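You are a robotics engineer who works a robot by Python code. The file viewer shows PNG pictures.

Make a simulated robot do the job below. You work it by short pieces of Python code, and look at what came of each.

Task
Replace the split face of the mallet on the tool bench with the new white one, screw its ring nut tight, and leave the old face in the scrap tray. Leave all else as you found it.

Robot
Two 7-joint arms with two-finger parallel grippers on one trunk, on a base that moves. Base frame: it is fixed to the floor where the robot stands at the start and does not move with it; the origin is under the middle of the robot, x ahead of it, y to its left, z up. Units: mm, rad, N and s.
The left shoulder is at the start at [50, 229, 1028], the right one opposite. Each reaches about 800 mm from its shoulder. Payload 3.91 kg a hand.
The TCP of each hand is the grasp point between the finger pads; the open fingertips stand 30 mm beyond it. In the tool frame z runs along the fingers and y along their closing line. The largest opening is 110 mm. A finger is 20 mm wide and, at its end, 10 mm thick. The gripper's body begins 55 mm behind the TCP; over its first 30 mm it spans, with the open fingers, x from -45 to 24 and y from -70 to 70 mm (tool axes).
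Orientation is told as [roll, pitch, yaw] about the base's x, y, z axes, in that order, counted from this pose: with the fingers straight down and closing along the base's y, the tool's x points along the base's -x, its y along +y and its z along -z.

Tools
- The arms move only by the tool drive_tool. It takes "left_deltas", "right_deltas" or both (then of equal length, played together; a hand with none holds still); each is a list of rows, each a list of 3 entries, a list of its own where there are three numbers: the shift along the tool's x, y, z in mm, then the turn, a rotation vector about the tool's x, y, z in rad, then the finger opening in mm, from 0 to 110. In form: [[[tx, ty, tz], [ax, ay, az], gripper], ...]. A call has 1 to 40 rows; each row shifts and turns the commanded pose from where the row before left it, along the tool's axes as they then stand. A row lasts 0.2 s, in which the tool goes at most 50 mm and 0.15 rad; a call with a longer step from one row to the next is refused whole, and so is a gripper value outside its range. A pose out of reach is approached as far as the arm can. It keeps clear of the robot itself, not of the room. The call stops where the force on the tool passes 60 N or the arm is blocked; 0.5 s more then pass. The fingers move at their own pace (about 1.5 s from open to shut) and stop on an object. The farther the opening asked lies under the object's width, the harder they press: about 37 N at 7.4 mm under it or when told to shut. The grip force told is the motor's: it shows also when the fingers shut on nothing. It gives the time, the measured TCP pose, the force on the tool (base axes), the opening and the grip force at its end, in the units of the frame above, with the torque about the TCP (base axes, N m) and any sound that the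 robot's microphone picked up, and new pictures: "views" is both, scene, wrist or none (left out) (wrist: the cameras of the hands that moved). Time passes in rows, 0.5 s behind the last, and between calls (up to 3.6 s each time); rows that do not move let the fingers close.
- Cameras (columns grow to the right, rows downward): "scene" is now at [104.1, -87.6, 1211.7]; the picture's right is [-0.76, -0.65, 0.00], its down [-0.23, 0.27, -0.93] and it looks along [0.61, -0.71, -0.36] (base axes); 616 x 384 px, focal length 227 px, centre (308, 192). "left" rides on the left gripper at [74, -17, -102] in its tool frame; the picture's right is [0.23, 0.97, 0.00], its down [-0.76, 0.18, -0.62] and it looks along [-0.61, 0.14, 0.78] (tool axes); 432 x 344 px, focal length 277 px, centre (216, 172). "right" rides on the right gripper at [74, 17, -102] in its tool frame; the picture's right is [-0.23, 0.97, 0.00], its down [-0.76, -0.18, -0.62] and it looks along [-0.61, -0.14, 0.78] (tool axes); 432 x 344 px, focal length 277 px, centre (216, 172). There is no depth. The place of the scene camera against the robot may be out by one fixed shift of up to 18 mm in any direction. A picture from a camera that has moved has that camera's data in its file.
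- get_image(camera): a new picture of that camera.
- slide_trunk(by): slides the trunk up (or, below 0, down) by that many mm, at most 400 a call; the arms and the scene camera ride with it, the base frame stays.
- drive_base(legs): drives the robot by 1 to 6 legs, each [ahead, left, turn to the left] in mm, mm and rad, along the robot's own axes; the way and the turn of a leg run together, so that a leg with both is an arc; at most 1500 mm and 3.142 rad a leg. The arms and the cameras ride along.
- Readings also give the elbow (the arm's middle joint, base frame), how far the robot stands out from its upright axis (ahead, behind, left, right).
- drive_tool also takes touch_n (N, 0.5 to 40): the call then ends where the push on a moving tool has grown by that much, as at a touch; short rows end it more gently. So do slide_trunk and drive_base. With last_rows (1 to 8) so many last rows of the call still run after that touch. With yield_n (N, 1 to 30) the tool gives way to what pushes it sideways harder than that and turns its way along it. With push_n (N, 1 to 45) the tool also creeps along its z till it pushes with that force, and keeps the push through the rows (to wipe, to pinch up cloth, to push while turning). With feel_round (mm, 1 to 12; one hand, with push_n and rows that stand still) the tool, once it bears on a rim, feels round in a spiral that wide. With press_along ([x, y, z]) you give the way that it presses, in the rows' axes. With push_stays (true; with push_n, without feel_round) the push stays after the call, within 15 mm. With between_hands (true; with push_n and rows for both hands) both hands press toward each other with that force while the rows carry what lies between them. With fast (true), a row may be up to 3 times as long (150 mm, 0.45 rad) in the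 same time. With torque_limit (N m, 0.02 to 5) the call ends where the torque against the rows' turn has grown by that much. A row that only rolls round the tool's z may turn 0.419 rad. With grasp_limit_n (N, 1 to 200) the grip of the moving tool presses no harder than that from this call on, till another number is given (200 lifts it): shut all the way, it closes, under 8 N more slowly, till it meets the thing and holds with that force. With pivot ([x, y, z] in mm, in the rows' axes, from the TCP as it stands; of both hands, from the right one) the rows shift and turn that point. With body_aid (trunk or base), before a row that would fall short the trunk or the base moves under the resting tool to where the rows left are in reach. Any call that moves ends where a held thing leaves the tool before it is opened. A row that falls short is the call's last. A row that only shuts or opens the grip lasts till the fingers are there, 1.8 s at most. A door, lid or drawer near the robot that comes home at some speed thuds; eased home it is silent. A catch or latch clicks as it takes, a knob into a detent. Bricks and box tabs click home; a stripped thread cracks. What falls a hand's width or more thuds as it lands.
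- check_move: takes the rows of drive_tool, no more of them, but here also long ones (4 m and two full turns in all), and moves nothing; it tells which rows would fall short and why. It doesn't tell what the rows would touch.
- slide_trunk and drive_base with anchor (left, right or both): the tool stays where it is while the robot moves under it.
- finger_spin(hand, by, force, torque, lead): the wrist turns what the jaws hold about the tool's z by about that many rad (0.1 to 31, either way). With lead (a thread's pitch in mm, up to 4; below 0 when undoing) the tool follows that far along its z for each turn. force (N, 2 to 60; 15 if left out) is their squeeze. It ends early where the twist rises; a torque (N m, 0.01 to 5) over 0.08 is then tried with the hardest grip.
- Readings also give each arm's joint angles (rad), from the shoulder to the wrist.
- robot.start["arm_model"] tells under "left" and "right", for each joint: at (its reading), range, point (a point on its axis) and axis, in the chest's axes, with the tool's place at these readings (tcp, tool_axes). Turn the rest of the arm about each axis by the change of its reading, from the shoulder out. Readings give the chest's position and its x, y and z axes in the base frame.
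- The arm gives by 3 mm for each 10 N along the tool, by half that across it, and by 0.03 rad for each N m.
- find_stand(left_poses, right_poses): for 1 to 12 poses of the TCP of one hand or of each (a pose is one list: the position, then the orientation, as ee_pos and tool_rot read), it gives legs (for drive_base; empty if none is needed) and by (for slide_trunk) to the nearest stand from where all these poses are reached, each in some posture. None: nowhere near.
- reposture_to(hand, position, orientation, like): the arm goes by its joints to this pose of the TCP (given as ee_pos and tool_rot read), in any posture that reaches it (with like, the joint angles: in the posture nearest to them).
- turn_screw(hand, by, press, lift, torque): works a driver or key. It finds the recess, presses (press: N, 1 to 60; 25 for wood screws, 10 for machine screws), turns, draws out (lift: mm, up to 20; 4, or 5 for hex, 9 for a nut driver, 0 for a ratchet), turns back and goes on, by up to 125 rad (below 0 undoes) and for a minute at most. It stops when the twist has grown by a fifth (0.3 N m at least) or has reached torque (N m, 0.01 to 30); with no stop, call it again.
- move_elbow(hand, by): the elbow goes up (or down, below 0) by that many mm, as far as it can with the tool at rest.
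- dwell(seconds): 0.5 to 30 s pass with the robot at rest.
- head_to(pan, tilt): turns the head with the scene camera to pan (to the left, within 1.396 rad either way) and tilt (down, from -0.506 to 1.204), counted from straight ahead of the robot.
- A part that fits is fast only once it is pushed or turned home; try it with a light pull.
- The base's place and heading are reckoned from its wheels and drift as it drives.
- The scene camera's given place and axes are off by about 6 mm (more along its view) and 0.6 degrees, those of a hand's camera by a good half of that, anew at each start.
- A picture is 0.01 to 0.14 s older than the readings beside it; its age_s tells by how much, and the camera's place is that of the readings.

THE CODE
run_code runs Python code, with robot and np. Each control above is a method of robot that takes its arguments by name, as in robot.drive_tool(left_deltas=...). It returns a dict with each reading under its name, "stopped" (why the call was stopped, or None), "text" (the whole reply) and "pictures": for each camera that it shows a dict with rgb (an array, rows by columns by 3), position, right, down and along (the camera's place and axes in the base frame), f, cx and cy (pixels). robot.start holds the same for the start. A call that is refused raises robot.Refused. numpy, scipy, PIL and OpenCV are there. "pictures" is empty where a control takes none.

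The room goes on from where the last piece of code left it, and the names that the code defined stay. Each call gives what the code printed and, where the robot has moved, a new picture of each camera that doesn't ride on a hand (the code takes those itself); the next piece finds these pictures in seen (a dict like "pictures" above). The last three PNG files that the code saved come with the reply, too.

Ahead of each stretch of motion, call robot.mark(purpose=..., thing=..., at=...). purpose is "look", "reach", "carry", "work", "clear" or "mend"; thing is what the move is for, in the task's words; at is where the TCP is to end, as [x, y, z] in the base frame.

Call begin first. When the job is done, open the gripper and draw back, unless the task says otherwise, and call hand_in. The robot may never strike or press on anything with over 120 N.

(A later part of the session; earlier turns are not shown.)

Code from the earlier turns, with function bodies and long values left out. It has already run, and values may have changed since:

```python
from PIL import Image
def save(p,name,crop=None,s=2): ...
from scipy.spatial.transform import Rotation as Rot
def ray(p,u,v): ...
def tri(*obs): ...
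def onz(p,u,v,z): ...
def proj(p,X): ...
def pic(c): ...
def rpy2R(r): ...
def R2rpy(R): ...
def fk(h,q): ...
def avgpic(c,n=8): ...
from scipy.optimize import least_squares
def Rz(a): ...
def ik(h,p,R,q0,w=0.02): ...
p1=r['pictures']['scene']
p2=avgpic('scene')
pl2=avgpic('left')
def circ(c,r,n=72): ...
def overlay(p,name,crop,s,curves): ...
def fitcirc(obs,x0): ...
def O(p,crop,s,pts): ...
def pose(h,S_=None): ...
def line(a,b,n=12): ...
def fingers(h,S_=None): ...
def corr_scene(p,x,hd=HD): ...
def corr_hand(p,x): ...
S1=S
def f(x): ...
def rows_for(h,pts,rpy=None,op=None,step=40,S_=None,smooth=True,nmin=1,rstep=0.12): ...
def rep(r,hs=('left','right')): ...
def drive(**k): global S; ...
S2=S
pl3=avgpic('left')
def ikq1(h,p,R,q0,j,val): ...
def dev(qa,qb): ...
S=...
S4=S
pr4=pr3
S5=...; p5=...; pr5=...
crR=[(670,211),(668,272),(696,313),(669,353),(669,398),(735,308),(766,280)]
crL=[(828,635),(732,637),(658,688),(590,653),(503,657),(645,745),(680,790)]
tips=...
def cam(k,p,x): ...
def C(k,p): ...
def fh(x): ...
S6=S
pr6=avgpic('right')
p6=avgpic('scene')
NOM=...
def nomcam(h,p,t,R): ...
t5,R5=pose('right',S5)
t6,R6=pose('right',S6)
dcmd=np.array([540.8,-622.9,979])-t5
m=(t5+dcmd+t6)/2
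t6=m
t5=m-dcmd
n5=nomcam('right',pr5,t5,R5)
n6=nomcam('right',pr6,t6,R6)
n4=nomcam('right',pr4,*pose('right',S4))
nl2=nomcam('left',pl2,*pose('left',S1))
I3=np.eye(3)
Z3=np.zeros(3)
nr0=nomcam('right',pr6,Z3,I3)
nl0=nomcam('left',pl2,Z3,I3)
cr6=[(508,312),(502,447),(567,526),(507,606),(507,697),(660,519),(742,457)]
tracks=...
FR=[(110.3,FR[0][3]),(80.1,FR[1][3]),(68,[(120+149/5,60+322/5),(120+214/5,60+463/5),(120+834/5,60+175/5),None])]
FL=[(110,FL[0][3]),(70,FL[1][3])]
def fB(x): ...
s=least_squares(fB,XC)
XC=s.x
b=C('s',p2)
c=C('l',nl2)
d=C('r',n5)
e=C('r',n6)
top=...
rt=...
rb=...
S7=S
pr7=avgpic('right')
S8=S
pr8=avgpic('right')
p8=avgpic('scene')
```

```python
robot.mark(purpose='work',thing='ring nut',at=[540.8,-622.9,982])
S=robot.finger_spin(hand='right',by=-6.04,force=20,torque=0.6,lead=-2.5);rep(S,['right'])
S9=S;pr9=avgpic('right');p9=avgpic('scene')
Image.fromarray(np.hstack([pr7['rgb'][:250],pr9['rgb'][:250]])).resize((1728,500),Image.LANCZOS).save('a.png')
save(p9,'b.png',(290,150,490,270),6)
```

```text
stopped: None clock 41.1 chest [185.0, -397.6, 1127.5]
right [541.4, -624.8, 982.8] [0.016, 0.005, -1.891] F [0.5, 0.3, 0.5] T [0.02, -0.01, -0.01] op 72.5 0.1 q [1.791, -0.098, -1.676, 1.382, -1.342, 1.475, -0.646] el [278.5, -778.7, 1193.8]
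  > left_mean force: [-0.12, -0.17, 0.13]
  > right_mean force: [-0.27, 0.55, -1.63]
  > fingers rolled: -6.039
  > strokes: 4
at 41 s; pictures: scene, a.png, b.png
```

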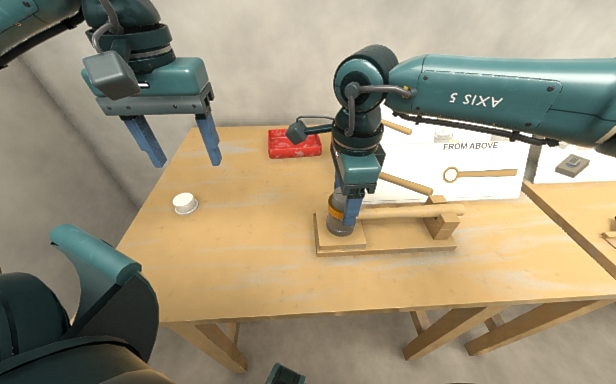

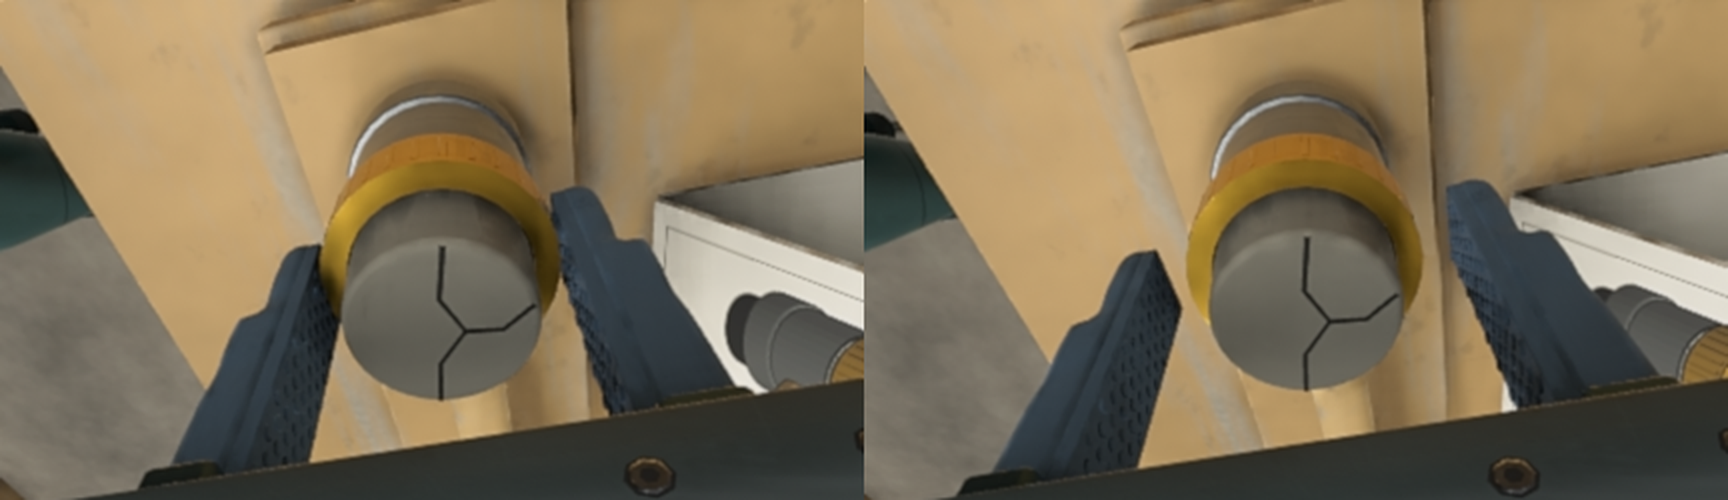

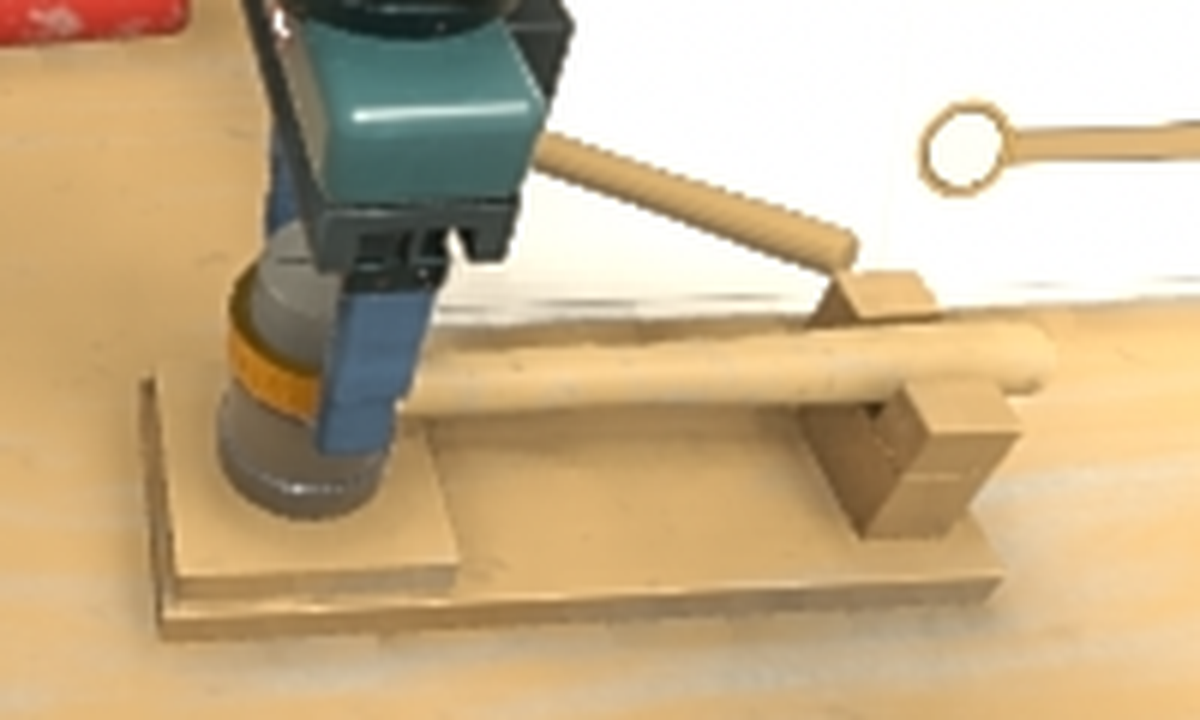

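```python
from scipy.ndimage import map_coordinates, gaussian_filter
def edges(p,c,r,angs,w=4,ax=None):
    # subpixel edge points near the projected circle
    im=gaussian_filter(p['rgb'].astype(float),(0.6,0.6,0));out=[]
    for a in angs:
        X=np.array(c)+r*np.array([np.cos(a),np.sin(a),0]);X2=np.array(c)+r*np.array([np.cos(a+.01),np.sin(a+.01),0])
        q=proj(p,X);tg=proj(p,X2)-q;tg/=np.linalg.norm(tg);nn=np.array([tg[1],-tg[0]])
        ss=np.arange(-w,w+.01,.1);pr_=0
        for k in (-1,0,1):
            P=q+np.outer(ss,nn)+k*tg;pr_=pr_+np.stack([map_coordinates(im[...,j],[P[:,1]-.5,P[:,0]-.5],order=3,prefilter=False) for j in range(3)],1)
        g=np.linalg.norm(np.gradient(pr_,axis=0),axis=1);i=g.argmax()
        if 0<i<len(ss)-1: out.append((p,*(q+ss[i]*nn)))
    return out
def fitfix(obs,x0,fix):
    fr=[i for i in range(4) if i not in fix];x=np.array(x0,float)
    def f(y):
        x[fr]=y;return [np.linalg.norm(onz(p,u,v,x[2])[:2]-x[:2])-x[3] for p,u,v in obs]
    s=least_squares(f,x[fr].copy(),loss='soft_l1',f_scale=0.15);x[fr]=s.x;return x.copy(),round(float(np.median(np.abs(s.fun))),3),len(obs)
def autocirc(p,x0,angs,fix=(3,),w=5):
    x=np.array(x0,float)
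    for ww in (w,3,2): 
        ob=edges(p,x[:3],x[3],angs,ww);r_=fitfix(ob,x,fix);x=r_[0]
    return r_
def toolcam(h,p): return C(h[0],nomcam(h,p,Z3,I3))
dg=np.radians
far=dg(np.arange(110,251,5));near=dg(np.arange(-60,61,5));
for nm,p,dz in (('6',pr6,0),('7',pr7,0),('8',pr8,0),('9',pr9,3)):
    q=toolcam('right',p)
    print(nm,'face',autocirc(q,[0.4,0.3,-3.6+dz,21.4],dg(np.arange(75,300,5))),'ring',autocirc(q,[0.4,0.2,16.3,28.8],near,fix=(2,3)),'inner',autocirc(q,[0.4,0.2,16.3,21.8],near,fix=(2,3)))
```

```text
6 face (array([ 0.795,  0.446, -3.791, 21.4  ]), 0.059, 45) ring (array([ 1.069,  0.281, 16.3  , 28.8  ]), 0.093, 24) inner (array([ 1.925,  0.401, 16.3  , 21.8  ]), 0.139, 25)
7 face (array([ 0.508,  0.037, -3.814, 21.4  ]), 0.062, 44) ring (array([ 0.963, -0.175, 16.3  , 28.8  ]), 0.098, 25) inner (array([ 1.781,  0.078, 16.3  , 21.8  ]), 0.138, 25)
8 face (array([ 0.462, -0.015, -3.724, 21.4  ]), 0.097, 44) ring (array([ 1.004, -0.21 , 16.3  , 28.8  ]), 0.122, 23) inner (array([ 1.809,  0.095, 16.3  , 21.8  ]), 0.137, 25)
9 face (array([ 0.405,  0.145, -0.298, 21.4  ]), 0.047, 44) ring (array([ 1.181, -0.034, 16.3  , 28.8  ]), 0.061, 24) inner (array([ 2.128,  0.223, 16.3  , 21.8  ]), 0.093, 25)
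at 41 s; pictures: none, as the robot has not moved
```

```python
robot.mark(purpose='work',thing='ring nut',at=[540.8,-622.9,990])
S=robot.finger_spin(hand='right',by=-14,force=20,torque=0.6,lead=-3.5);rep(S,['right'])
S10=S;pr10=avgpic('right');p10=avgpic('scene')
Image.fromarray(np.hstack([pr9['rgb'][:250],pr10['rgb'][:250]])).resize((1728,500),Image.LANCZOS).save('a.png')
save(p10,'b.png',(290,150,490,270),6)
```

```text
stopped: None clock 77.4 chest [185.1, -397.7, 1127.5]
right [539.4, -625.0, 992.2] [0.009, -0.013, -0.457] F [0.8, -0.7, -1.1] T [0.01, 0.01, -0.01] op 72.5 0.0 q [1.677, -0.093, -1.515, 1.374, -1.485, 1.621, -2.068] el [281.7, -782.9, 1163.0]
  > left_mean force: [0.3, 0.02, 0.17]
  > right_mean force: [0.33, 0.52, -1.61]
  > fingers rolled: -13.998
  > strokes: 6
at 77 s; pictures: scene, a.png, b.png
```

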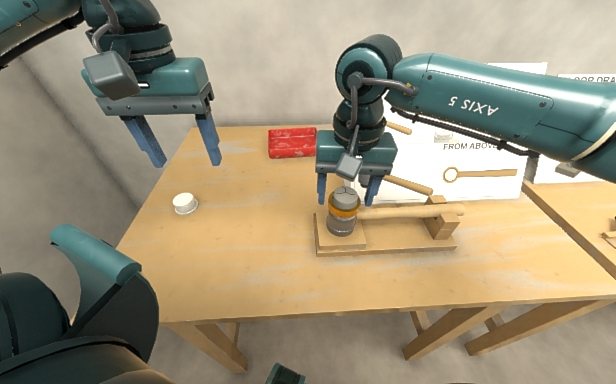

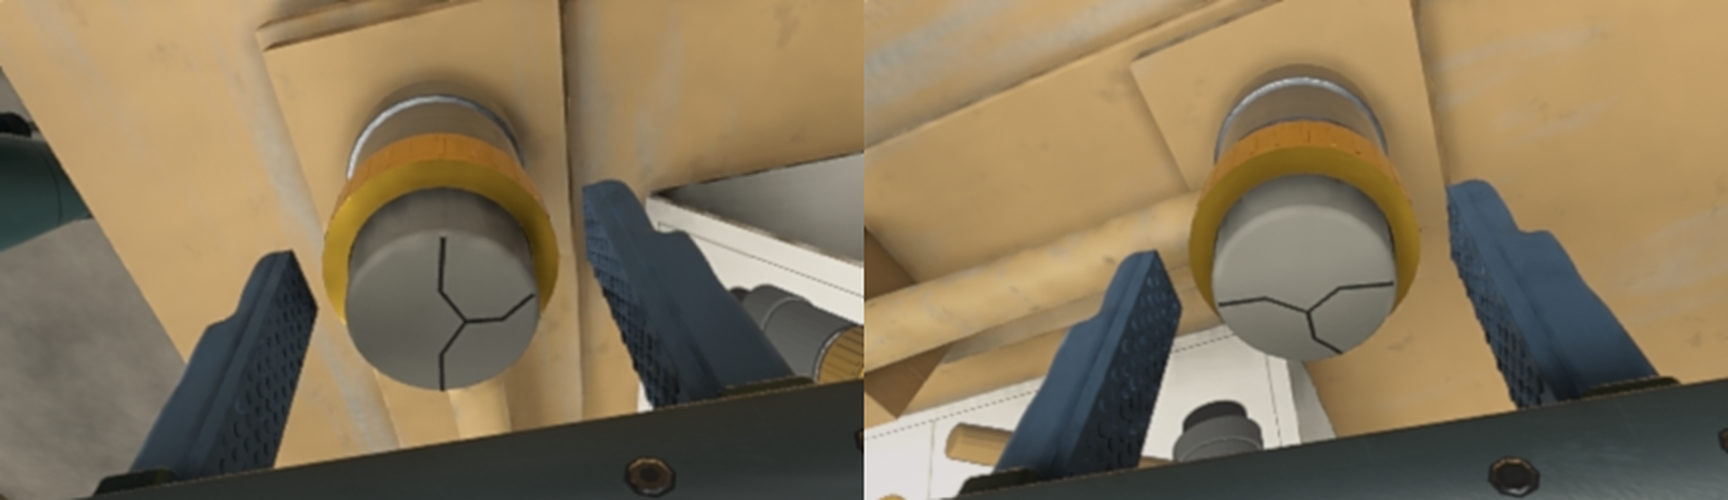

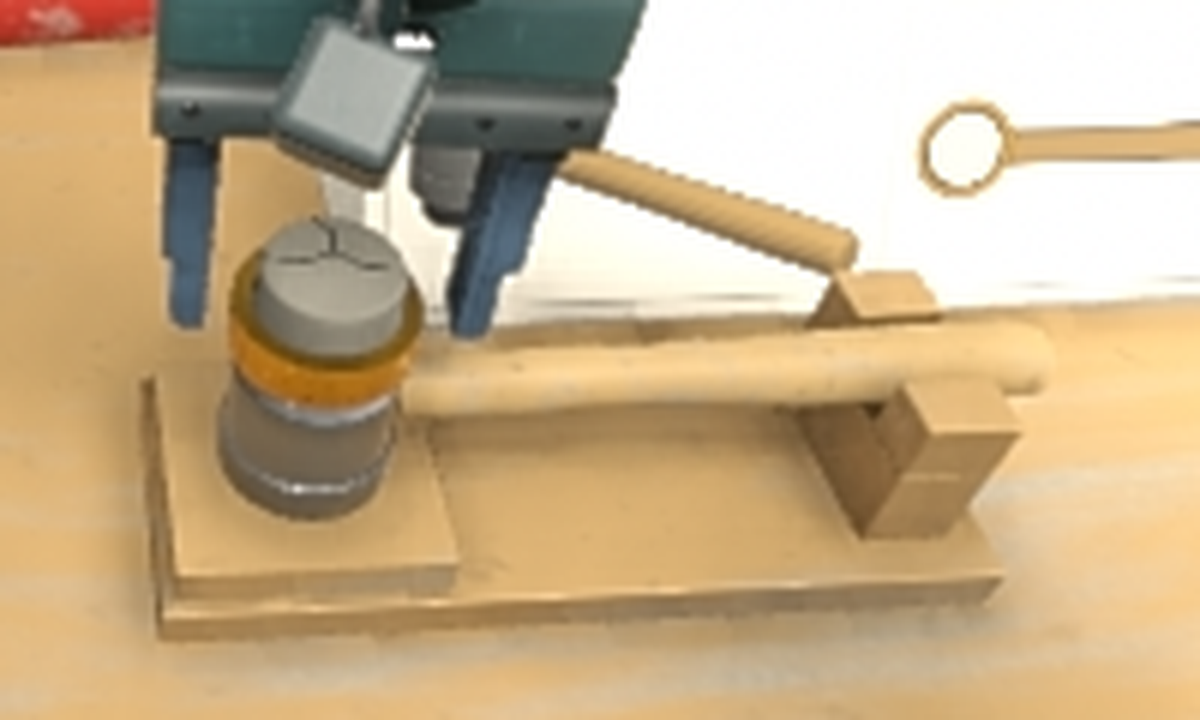

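```python
q=toolcam('right',pr10)
fa=autocirc(q,[0.4,0.3,9,21.4],dg(np.arange(85,285,5)),w=6);print(fa)
ra=autocirc(q,[0.4,0.2,19,28.8],dg(np.arange(-115,116,5)),fix=(3,));print(ra)
for nm,p in (('6',pr6),('9',pr9),('10',pr10)):
    qq=toolcam('right',p);print(nm,autocirc(qq,[0.4,0.2,17,28.8],dg(np.r_[np.arange(-115,-85,3),np.arange(-55,56,5),np.arange(85,115,3)]),fix=(3,)),autocirc(qq,[0.5,0.2,17,28.8],near,fix=(0,3)))
overlay(q,'a.png',(140,20,300,200),6,[circ(fa[0][:3],fa[0][3]),circ(ra[0][:3],ra[0][3])])
Image.fromarray(np.hstack([p2['rgb'][175:245,318:368],p10['rgb'][175:245,318:368]])).resize((1400,980),Image.BICUBIC).save('b.png')
```

```text
(array([ 1.56 ,  0.099,  9.341, 21.4  ]), 0.07, 39)
(array([ 1.893,  0.261, 22.379, 28.8  ]), 0.075, 47)
6 (array([ 1.896,  0.248, 13.834, 28.8  ]), 0.09, 38) (array([ 0.5  ,  0.041, 18.04 , 28.8  ]), 0.105, 25)
9 (array([ 0.929, -0.101, 17.152, 28.8  ]), 0.05, 40) (array([ 0.5  , -0.237, 18.405, 28.8  ]), 0.095, 24)
10 (array([ 1.841,  0.258, 22.476, 28.8  ]), 0.057, 42) (array([ 0.5  , -0.232, 26.845, 28.8  ]), 0.159, 23)
at 77 s; pictures: a.png, b.png
```

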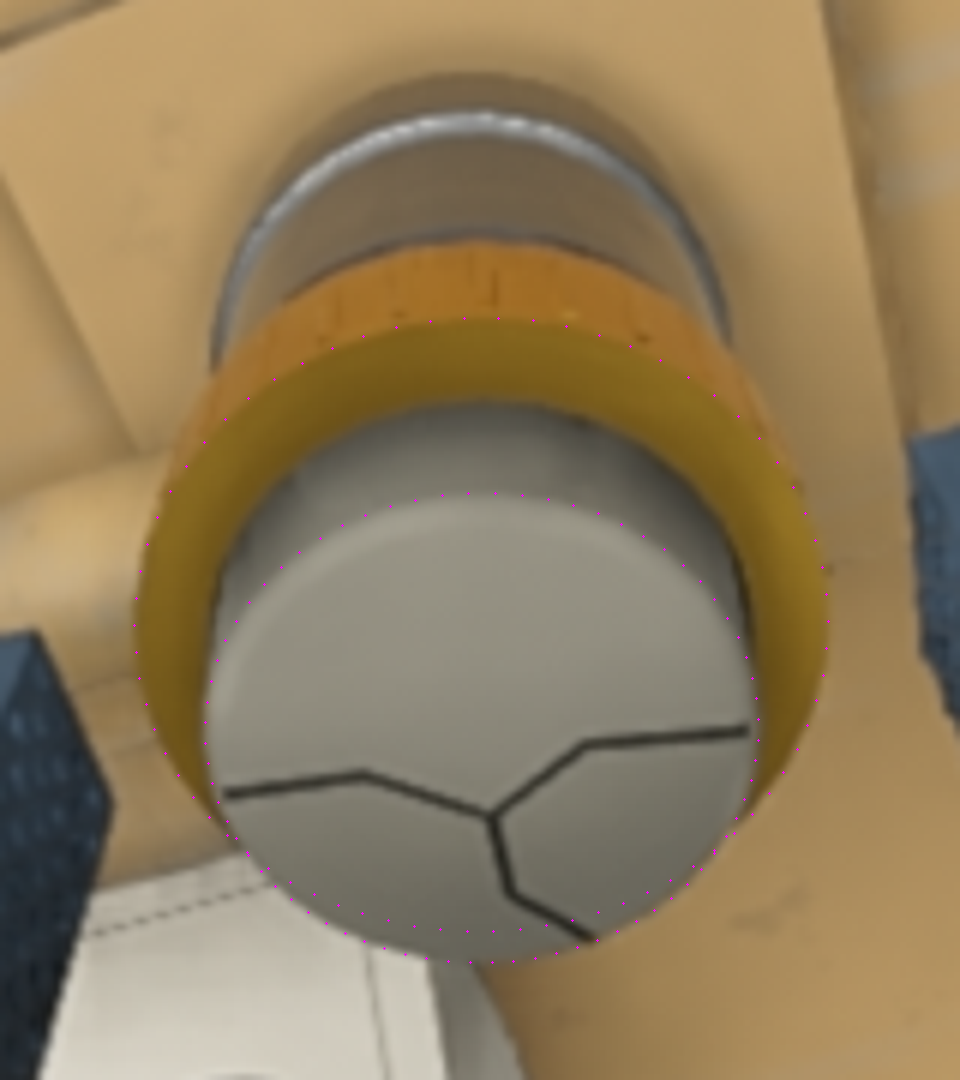

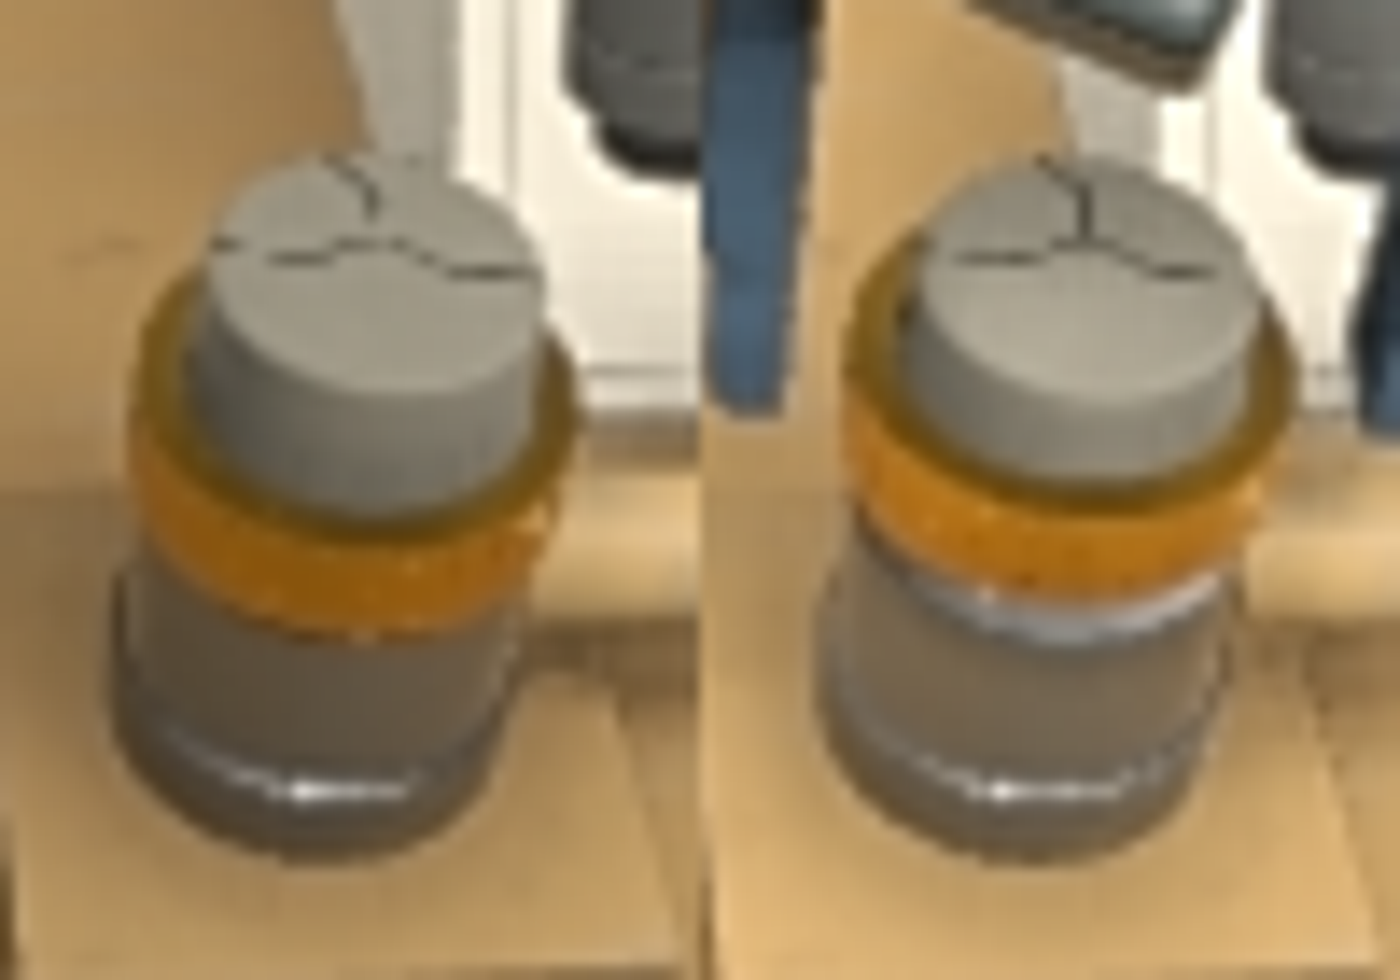

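```python
t,R=pose('right');tgt=t+R@[1.5,0.1,9]
robot.mark(purpose='work',thing='ring nut',at=[540.5,-624,988])
drive(right_deltas=rows_for('right',[tgt],[0,0,-0.8],70,nmin=3))
pr11=avgpic('right');S11=S;print(autocirc(toolcam('right',pr11),[0.4,0.3,0.3,21.4],dg(np.arange(85,285,5)),w=6))
S=robot.finger_spin(hand='right',by=-18,force=20,torque=0.6,lead=-2);rep(S,['right'])
S12=S;pr12=avgpic('right');p12=avgpic('scene')
Image.fromarray(np.hstack([pr11['rgb'][:250],pr12['rgb'][:250]])).resize((1728,500),Image.LANCZOS).save('a.png')
save(p12,'b.png',(290,150,490,270),6)
```

```text
stopped: None clock 78.6 chest [185.1, -397.6, 1127.4]
right [539.0, -624.2, 983.9] [0.003, 0.005, -0.796] F [-0.3, -0.4, -0.3] T [-0.02, -0.01, -0.03] op 69.3 0.1 q [1.667, -0.099, -1.536, 1.365, -1.477, 1.613, -1.731] el [282.2, -784.2, 1159.9]
  > right joints allow a turn about the tool's z of: [4.712, -1.222]
(array([-0.164, -0.21 , -0.452, 21.4  ]), 0.071, 39)
stopped: it has come off its thread and is still held clock 98.6 chest [185.0, -397.6, 1127.4]
right [539.5, -623.3, 989.8] [0.003, -0.001, 0.078] F [0.1, -0.2, -0.3] T [-0.03, -0.01, 0.0] op 56.4 17.6 q [1.656, -0.105, -1.501, 1.358, -1.499, 1.646, -2.608] el [284.7, -782.9, 1157.9]
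  > fingers rolled: -7.156
  > strokes: 3
  > stopped: it has come off its thread and is still held
at 99 s; pictures: scene, a.png, b.png
```

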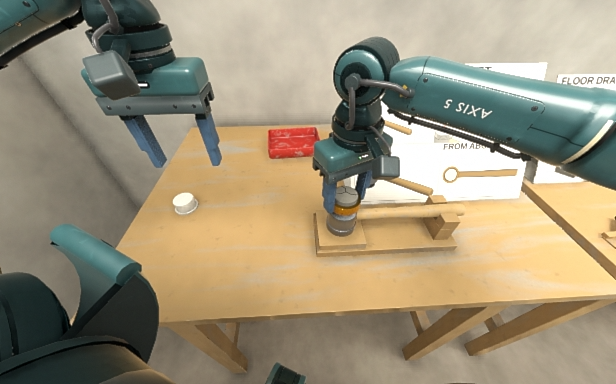

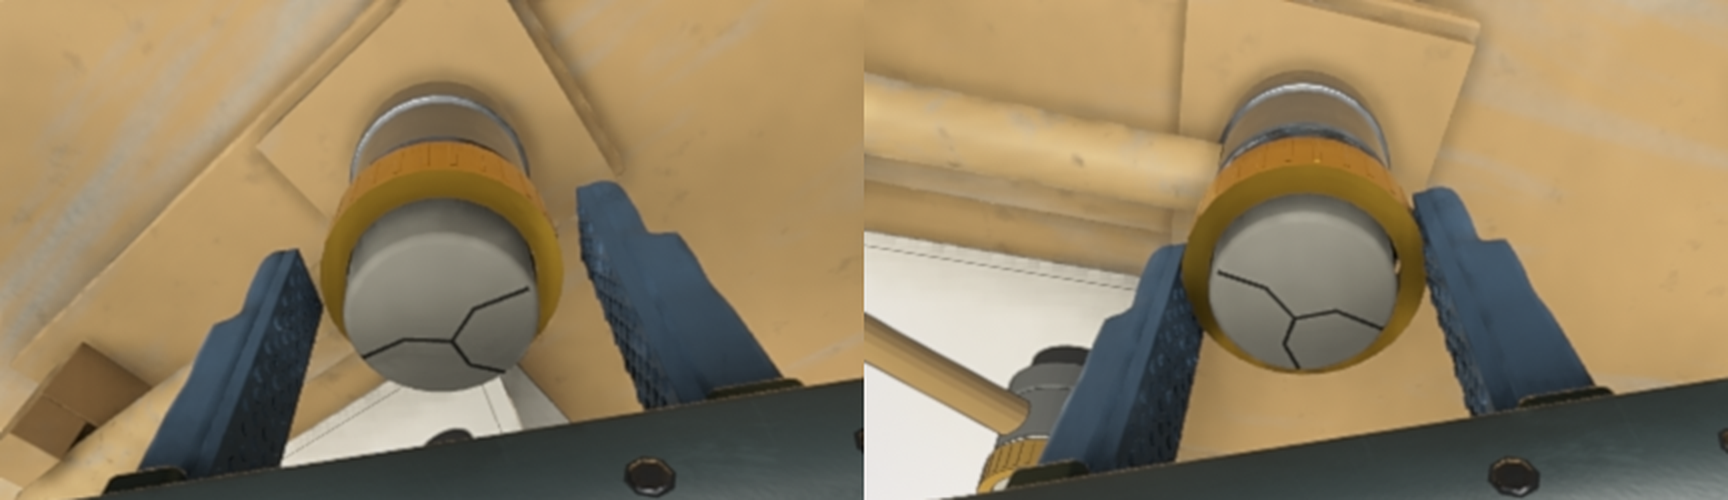

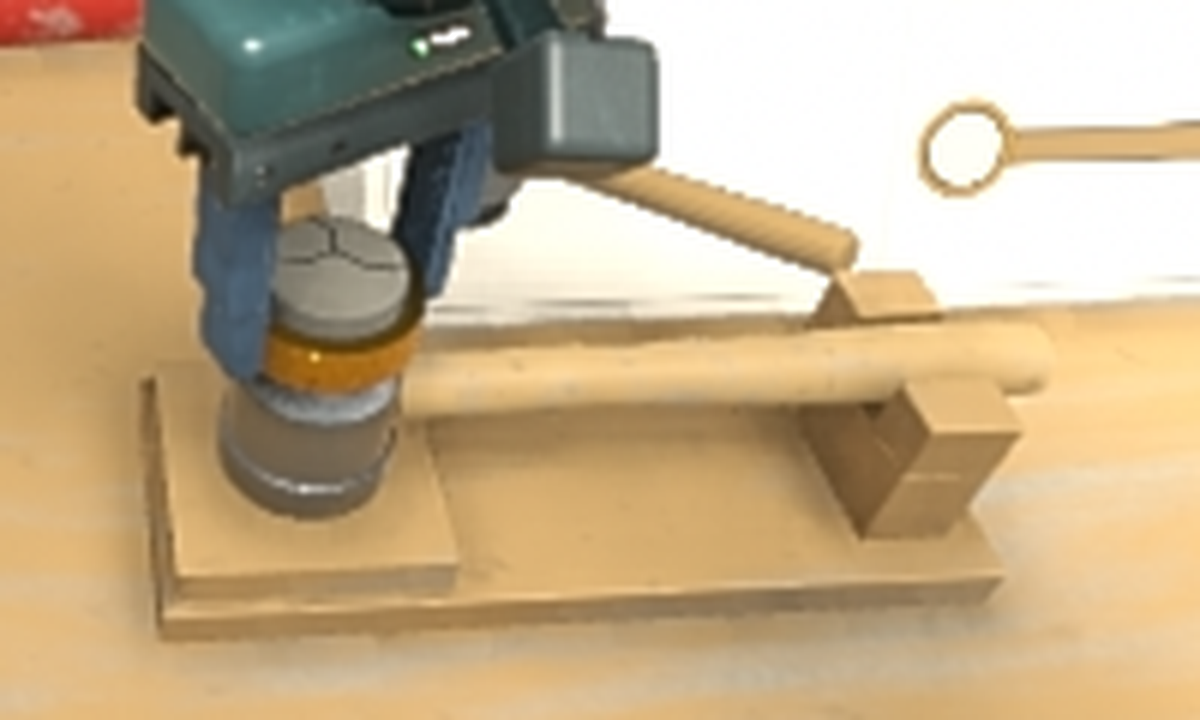

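```python
q=toolcam('right',pr12)
fa12=autocirc(q,[0.4,0.0,6,21.4],dg(np.arange(85,285,5)),w=3);print(fa12)
ringangs=dg(np.r_[np.arange(-55,56,5),np.arange(120,245,5)])
ra12=autocirc(q,[0.4,0.2,15,28.8],ringangs,fix=(3,),w=3);print(ra12)
robot.mark(purpose='carry',thing='ring nut',at=[425,-820,1055])
drive(right_deltas=[[[0,0,-d_],[0,0,0],0] for d_ in (3,5,7,9,11,13)])
S13=S;pr13=avgpic('right');p13=avgpic('scene')
save(pr13,'a.png',(100,0,340,220),4)
save(p13,'b.png',(290,150,490,270),6)
print(autocirc(toolcam('right',pr13),[0.4,0.2,15,28.8],ringangs,fix=(3,),w=3))
```

```text
(array([-2.425, -1.049,  8.527, 21.4  ]), 0.283, 31)
(array([ 1.24 ,  0.112, 12.818, 28.8  ]), 0.057, 48)
stopped: None clock 100.2 chest [185.0, -397.6, 1127.4]
right [540.3, -625.5, 1038.0] [0.003, -0.001, 0.078] F [-0.4, -0.1, -0.4] T [0.0, 0.02, 0.01] op 55.8 35.6 q [1.735, -0.115, -1.435, 1.316, -1.44, 1.721, -2.621] el [282.9, -773.7, 1183.5]
  > right joints allow a turn about the tool's z of: [5.76, -0.349]
(array([ 1.259,  0.136, 12.743, 28.8  ]), 0.06, 48)
at 100 s; pictures: scene, a.png, b.png
```

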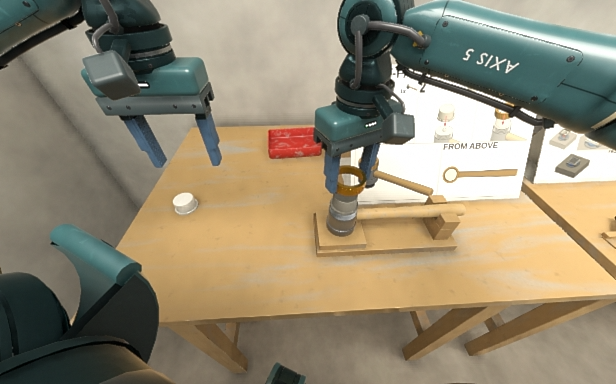

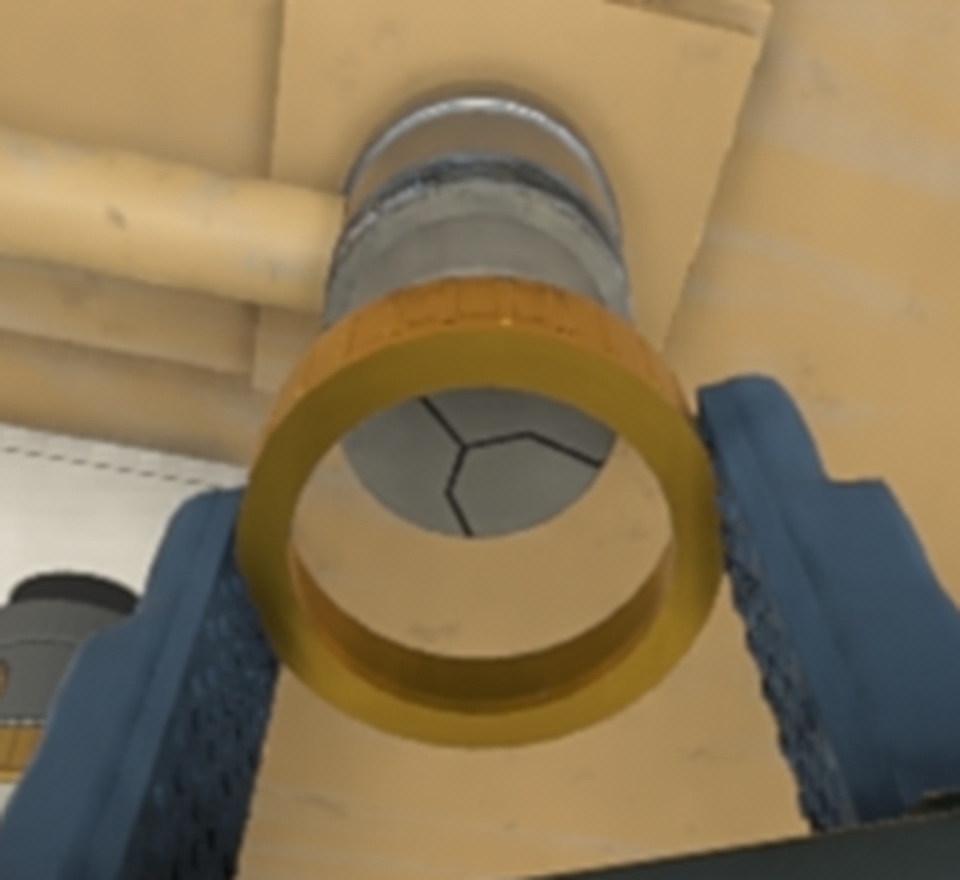

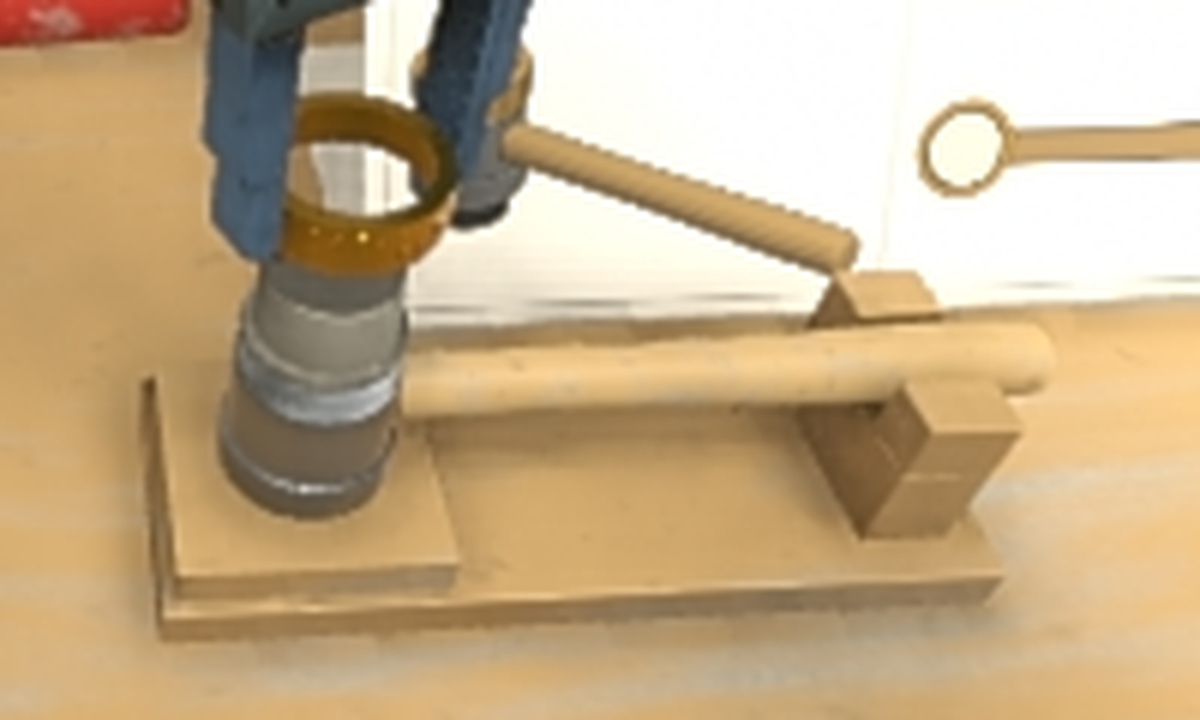

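```python
EST={'right':[np.array([539.9,-624.5,1037.9]),rpy2R([0.003,-0.001,0.078]),2],
     'left':[np.mean([s_['left_ee_pos'] for s_ in (S5,S6,S7,S8,S9,S10,S11,S12,S13)],0),rpy2R(np.mean([s_['left_tool_rot'] for s_ in (S9,S10,S11,S12,S13)],0)),3]}
print([s_['left_ee_pos'] for s_ in (S5,S6,S7,S8,S9,S10,S11,S12,S13)],S13['left_tool_rot'])
def ES(h): return {h+'_ee_pos':EST[h][0],h+'_tool_rot':R2rpy(EST[h][1])}
def plan(h,pts,rpy=None,op=None,**k): return rows_for(h,pts,rpy,op,S_=ES(h),**k)
def go(**k):
    r=drive(**k)
    for h in ('left','right'):
        if h+'_deltas' in k:
            t,R,n_=EST[h]
            for d_,a_,_ in k[h+'_deltas']: t=t+R@np.array(d_);R=R@Rot.from_rotvec(a_).as_matrix()
            tm,Rm=pose(h)
            print('  reading - aim',h,tm-t,Rot.from_matrix(Rm@R.T).as_rotvec())
            if r['stopped'] or 'push_n' in k or 'yield_n' in k: EST[h]=[tm,Rm,1]
            else: EST[h]=[t,R,n_]
    return r
rl=plan('left',[[540,-624,1050]],[0,0,-0.36],62,nmin=9)
rr=plan('right',[[420,-830,1055]],[0,0,-0.3],0,nmin=9)
t_=robot.check_move(left_deltas=rl,right_deltas=rr)['text'];print(t_)
if 'every row' in t_:
    robot.mark(purpose='reach',thing='split face of the mallet',at=[540,-624,1050])
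    go(left_deltas=rl,right_deltas=rr)
    S14=S;pl14=avgpic('left');p14=avgpic('scene')
    save(pl14,'a.png',(100,0,340,220),4);save(p14,'b.png',(290,150,490,270),6)
```

```text
[[623.7, -398.4, 1090.8], [623.8, -398.3, 1090.8], [623.9, -398.3, 1090.8], [623.8, -398.3, 1090.9], [624.0, -398.5, 1090.6], [624.0, -398.5, 1090.5], [624.1, -398.4, 1090.6], [624.0, -398.5, 1090.7], [624.0, -398.4, 1090.6]] [-0.004, -0.002, -0.363]
every row is in reach
stopped: None clock 102.5 chest [185.1, -397.6, 1127.6]
left [539.4, -624.4, 1049.7] [0.002, 0.002, -0.363] F [-0.8, 0.3, -0.4] T [0.0, -0.05, -0.02] op 62.1 0.1 q [2.047, 0.621, -1.773, 1.897, -1.18, 1.531, -1.421] el [668.0, -352.5, 1247.6]
right [421.1, -831.9, 1056.6] [-0.005, -0.006, -0.294] F [0.2, 0.2, -0.2] T [-0.01, 0.01, 0.0] op 55.8 35.7 q [1.726, 0.487, -1.415, 1.552, -1.442, 1.799, -2.611] el [131.3, -879.1, 1175.7]
  > left joints allow a turn about the tool's z of: [1.571, -4.887]
  > right joints allow a turn about the tool's z of: [5.934, -0.349]
  reading - aim left [-0.6 -0.4 -0.3] [ 0.003  0.001 -0.003]
  reading - aim right [ 1.1 -1.9  1.6] [-0.007 -0.004  0.006]
at 102 s; pictures: scene, a.png, b.png
```

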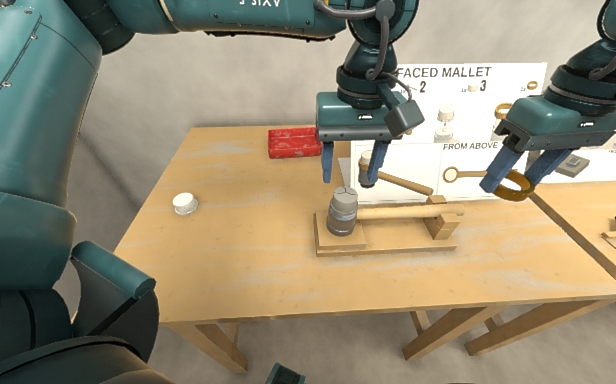

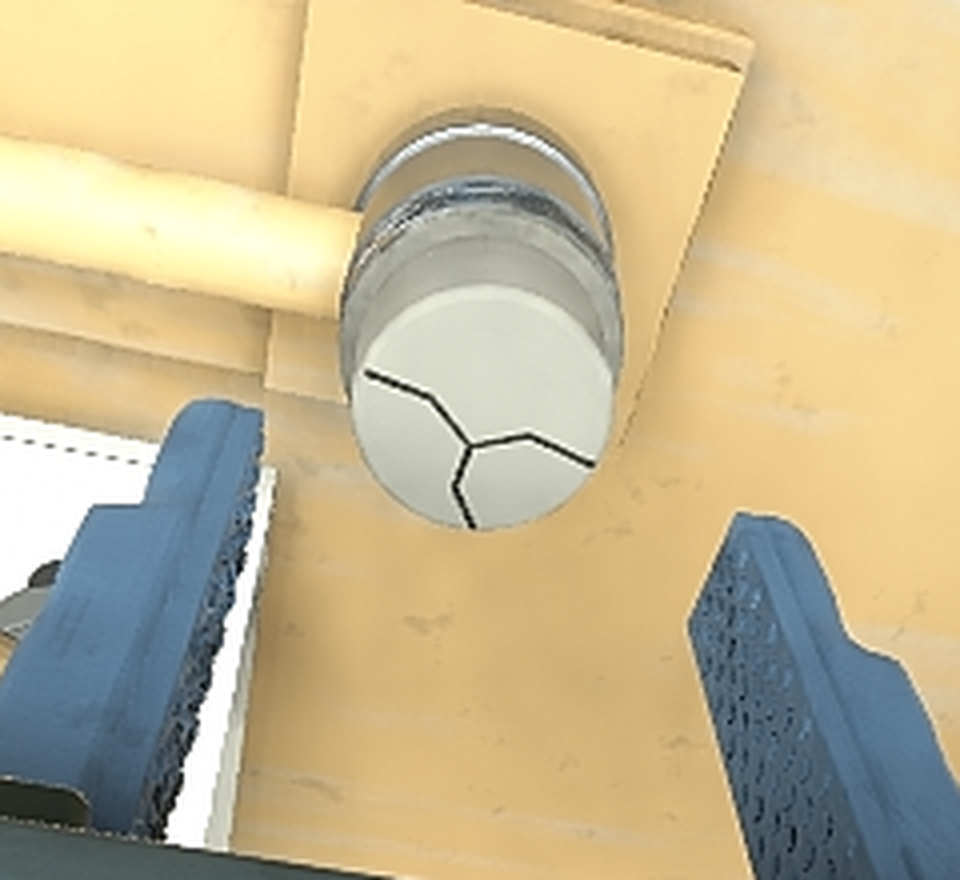

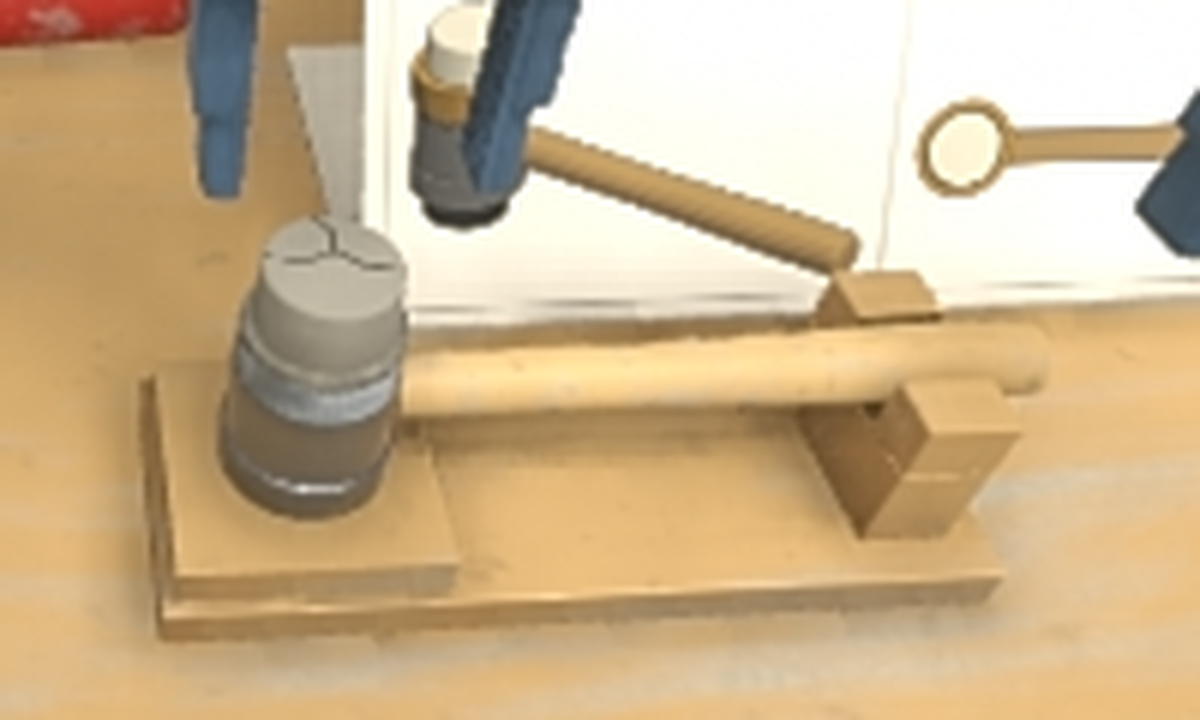

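```python
q=toolcam('left',pl14);allang=dg(np.arange(0,360,6))
f14=autocirc(q,[0,0,67,21.4],allang,w=4);print(f14)
print(autocirc(q,[0,0,67.2,21.4],allang,w=4,fix=(2,)))
print(autocirc(q,[0,0,67.2,21.4],dg(np.arange(85,280,5)),w=4,fix=(2,3)))
overlay(q,'a.png',(170,20,270,140),8,[circ(f14[0][:3],f14[0][3])])
```

```text
(array([-2.141, -0.258, 69.098, 21.4  ]), 0.08, 60)
(array([-1.273, -0.491, 67.2  , 21.156]), 0.082, 60)
(array([-0.833, -0.485, 67.2  , 21.4  ]), 0.469, 39)
at 102 s; pictures: a.png
```

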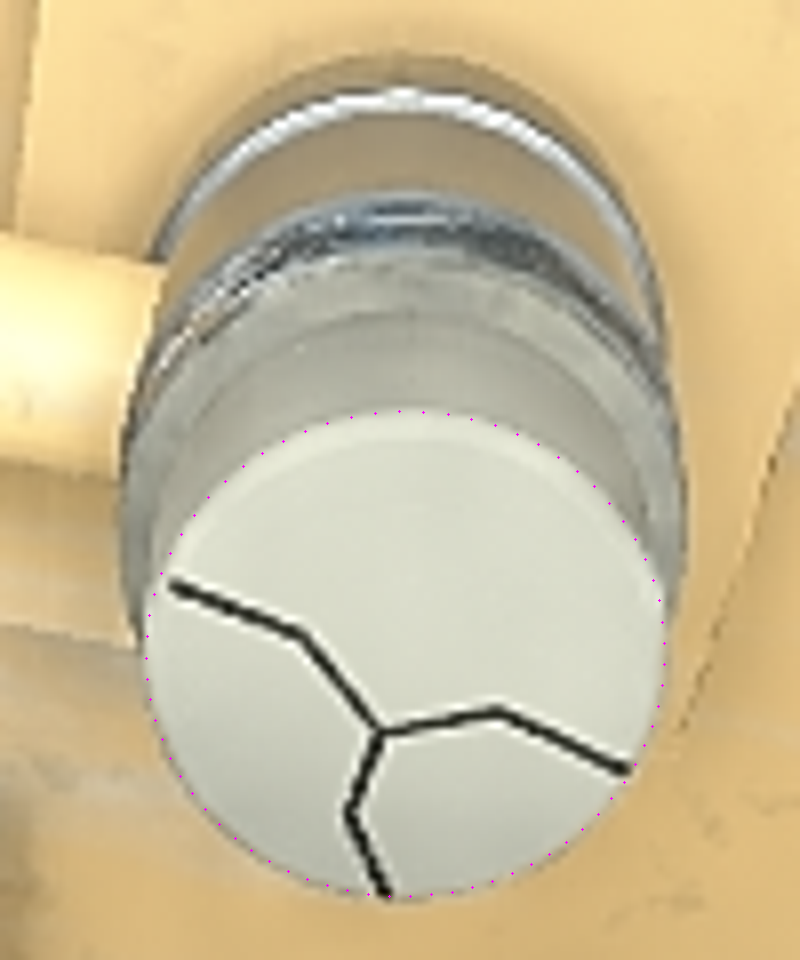

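```python
t,R,_=EST['left'];G=t+R@[-1.3,-0.4,54.5];print(G)
robot.mark(purpose='reach',thing='split face of the mallet',at=G.tolist())
go(left_deltas=plan('left',[G],None,54,step=18)+[[[0,0,0],[0,0,0],0]],grasp_limit_n=25)
S15=S;pl15=avgpic('left');p15=avgpic('scene');q=toolcam('left',pl15)
f15=autocirc(q,[0,0,12.7,21.2],allang,w=4);print(f15)
overlay(q,'a.png',(140,20,300,200),5,[circ(f15[0][:3],f15[0][3])]);save(p15,'b.png',(290,150,490,270),6)
```

```text
[ 541.076 -624.832  995.5  ]
stopped: None clock 104.3 chest [184.9, -397.9, 1127.8]
left [540.7, -624.2, 995.9] [0.0, 0.001, -0.363] F [-0.6, -2.2, 0.2] T [-0.04, 0.02, 0.02] op 42.9 16.7 q [1.963, 0.63, -1.847, 1.948, -1.29, 1.424, -1.396] el [678.9, -360.0, 1224.4]
  > left joints allow a turn about the tool's z of: [1.571, -4.712]
  reading - aim left [-0.376  0.632  0.4  ] [ 0.     0.001 -0.003]
(array([ 1.663, -0.479, 10.741, 21.2  ]), 0.045, 56)
at 104 s; pictures: scene, a.png, b.png
```

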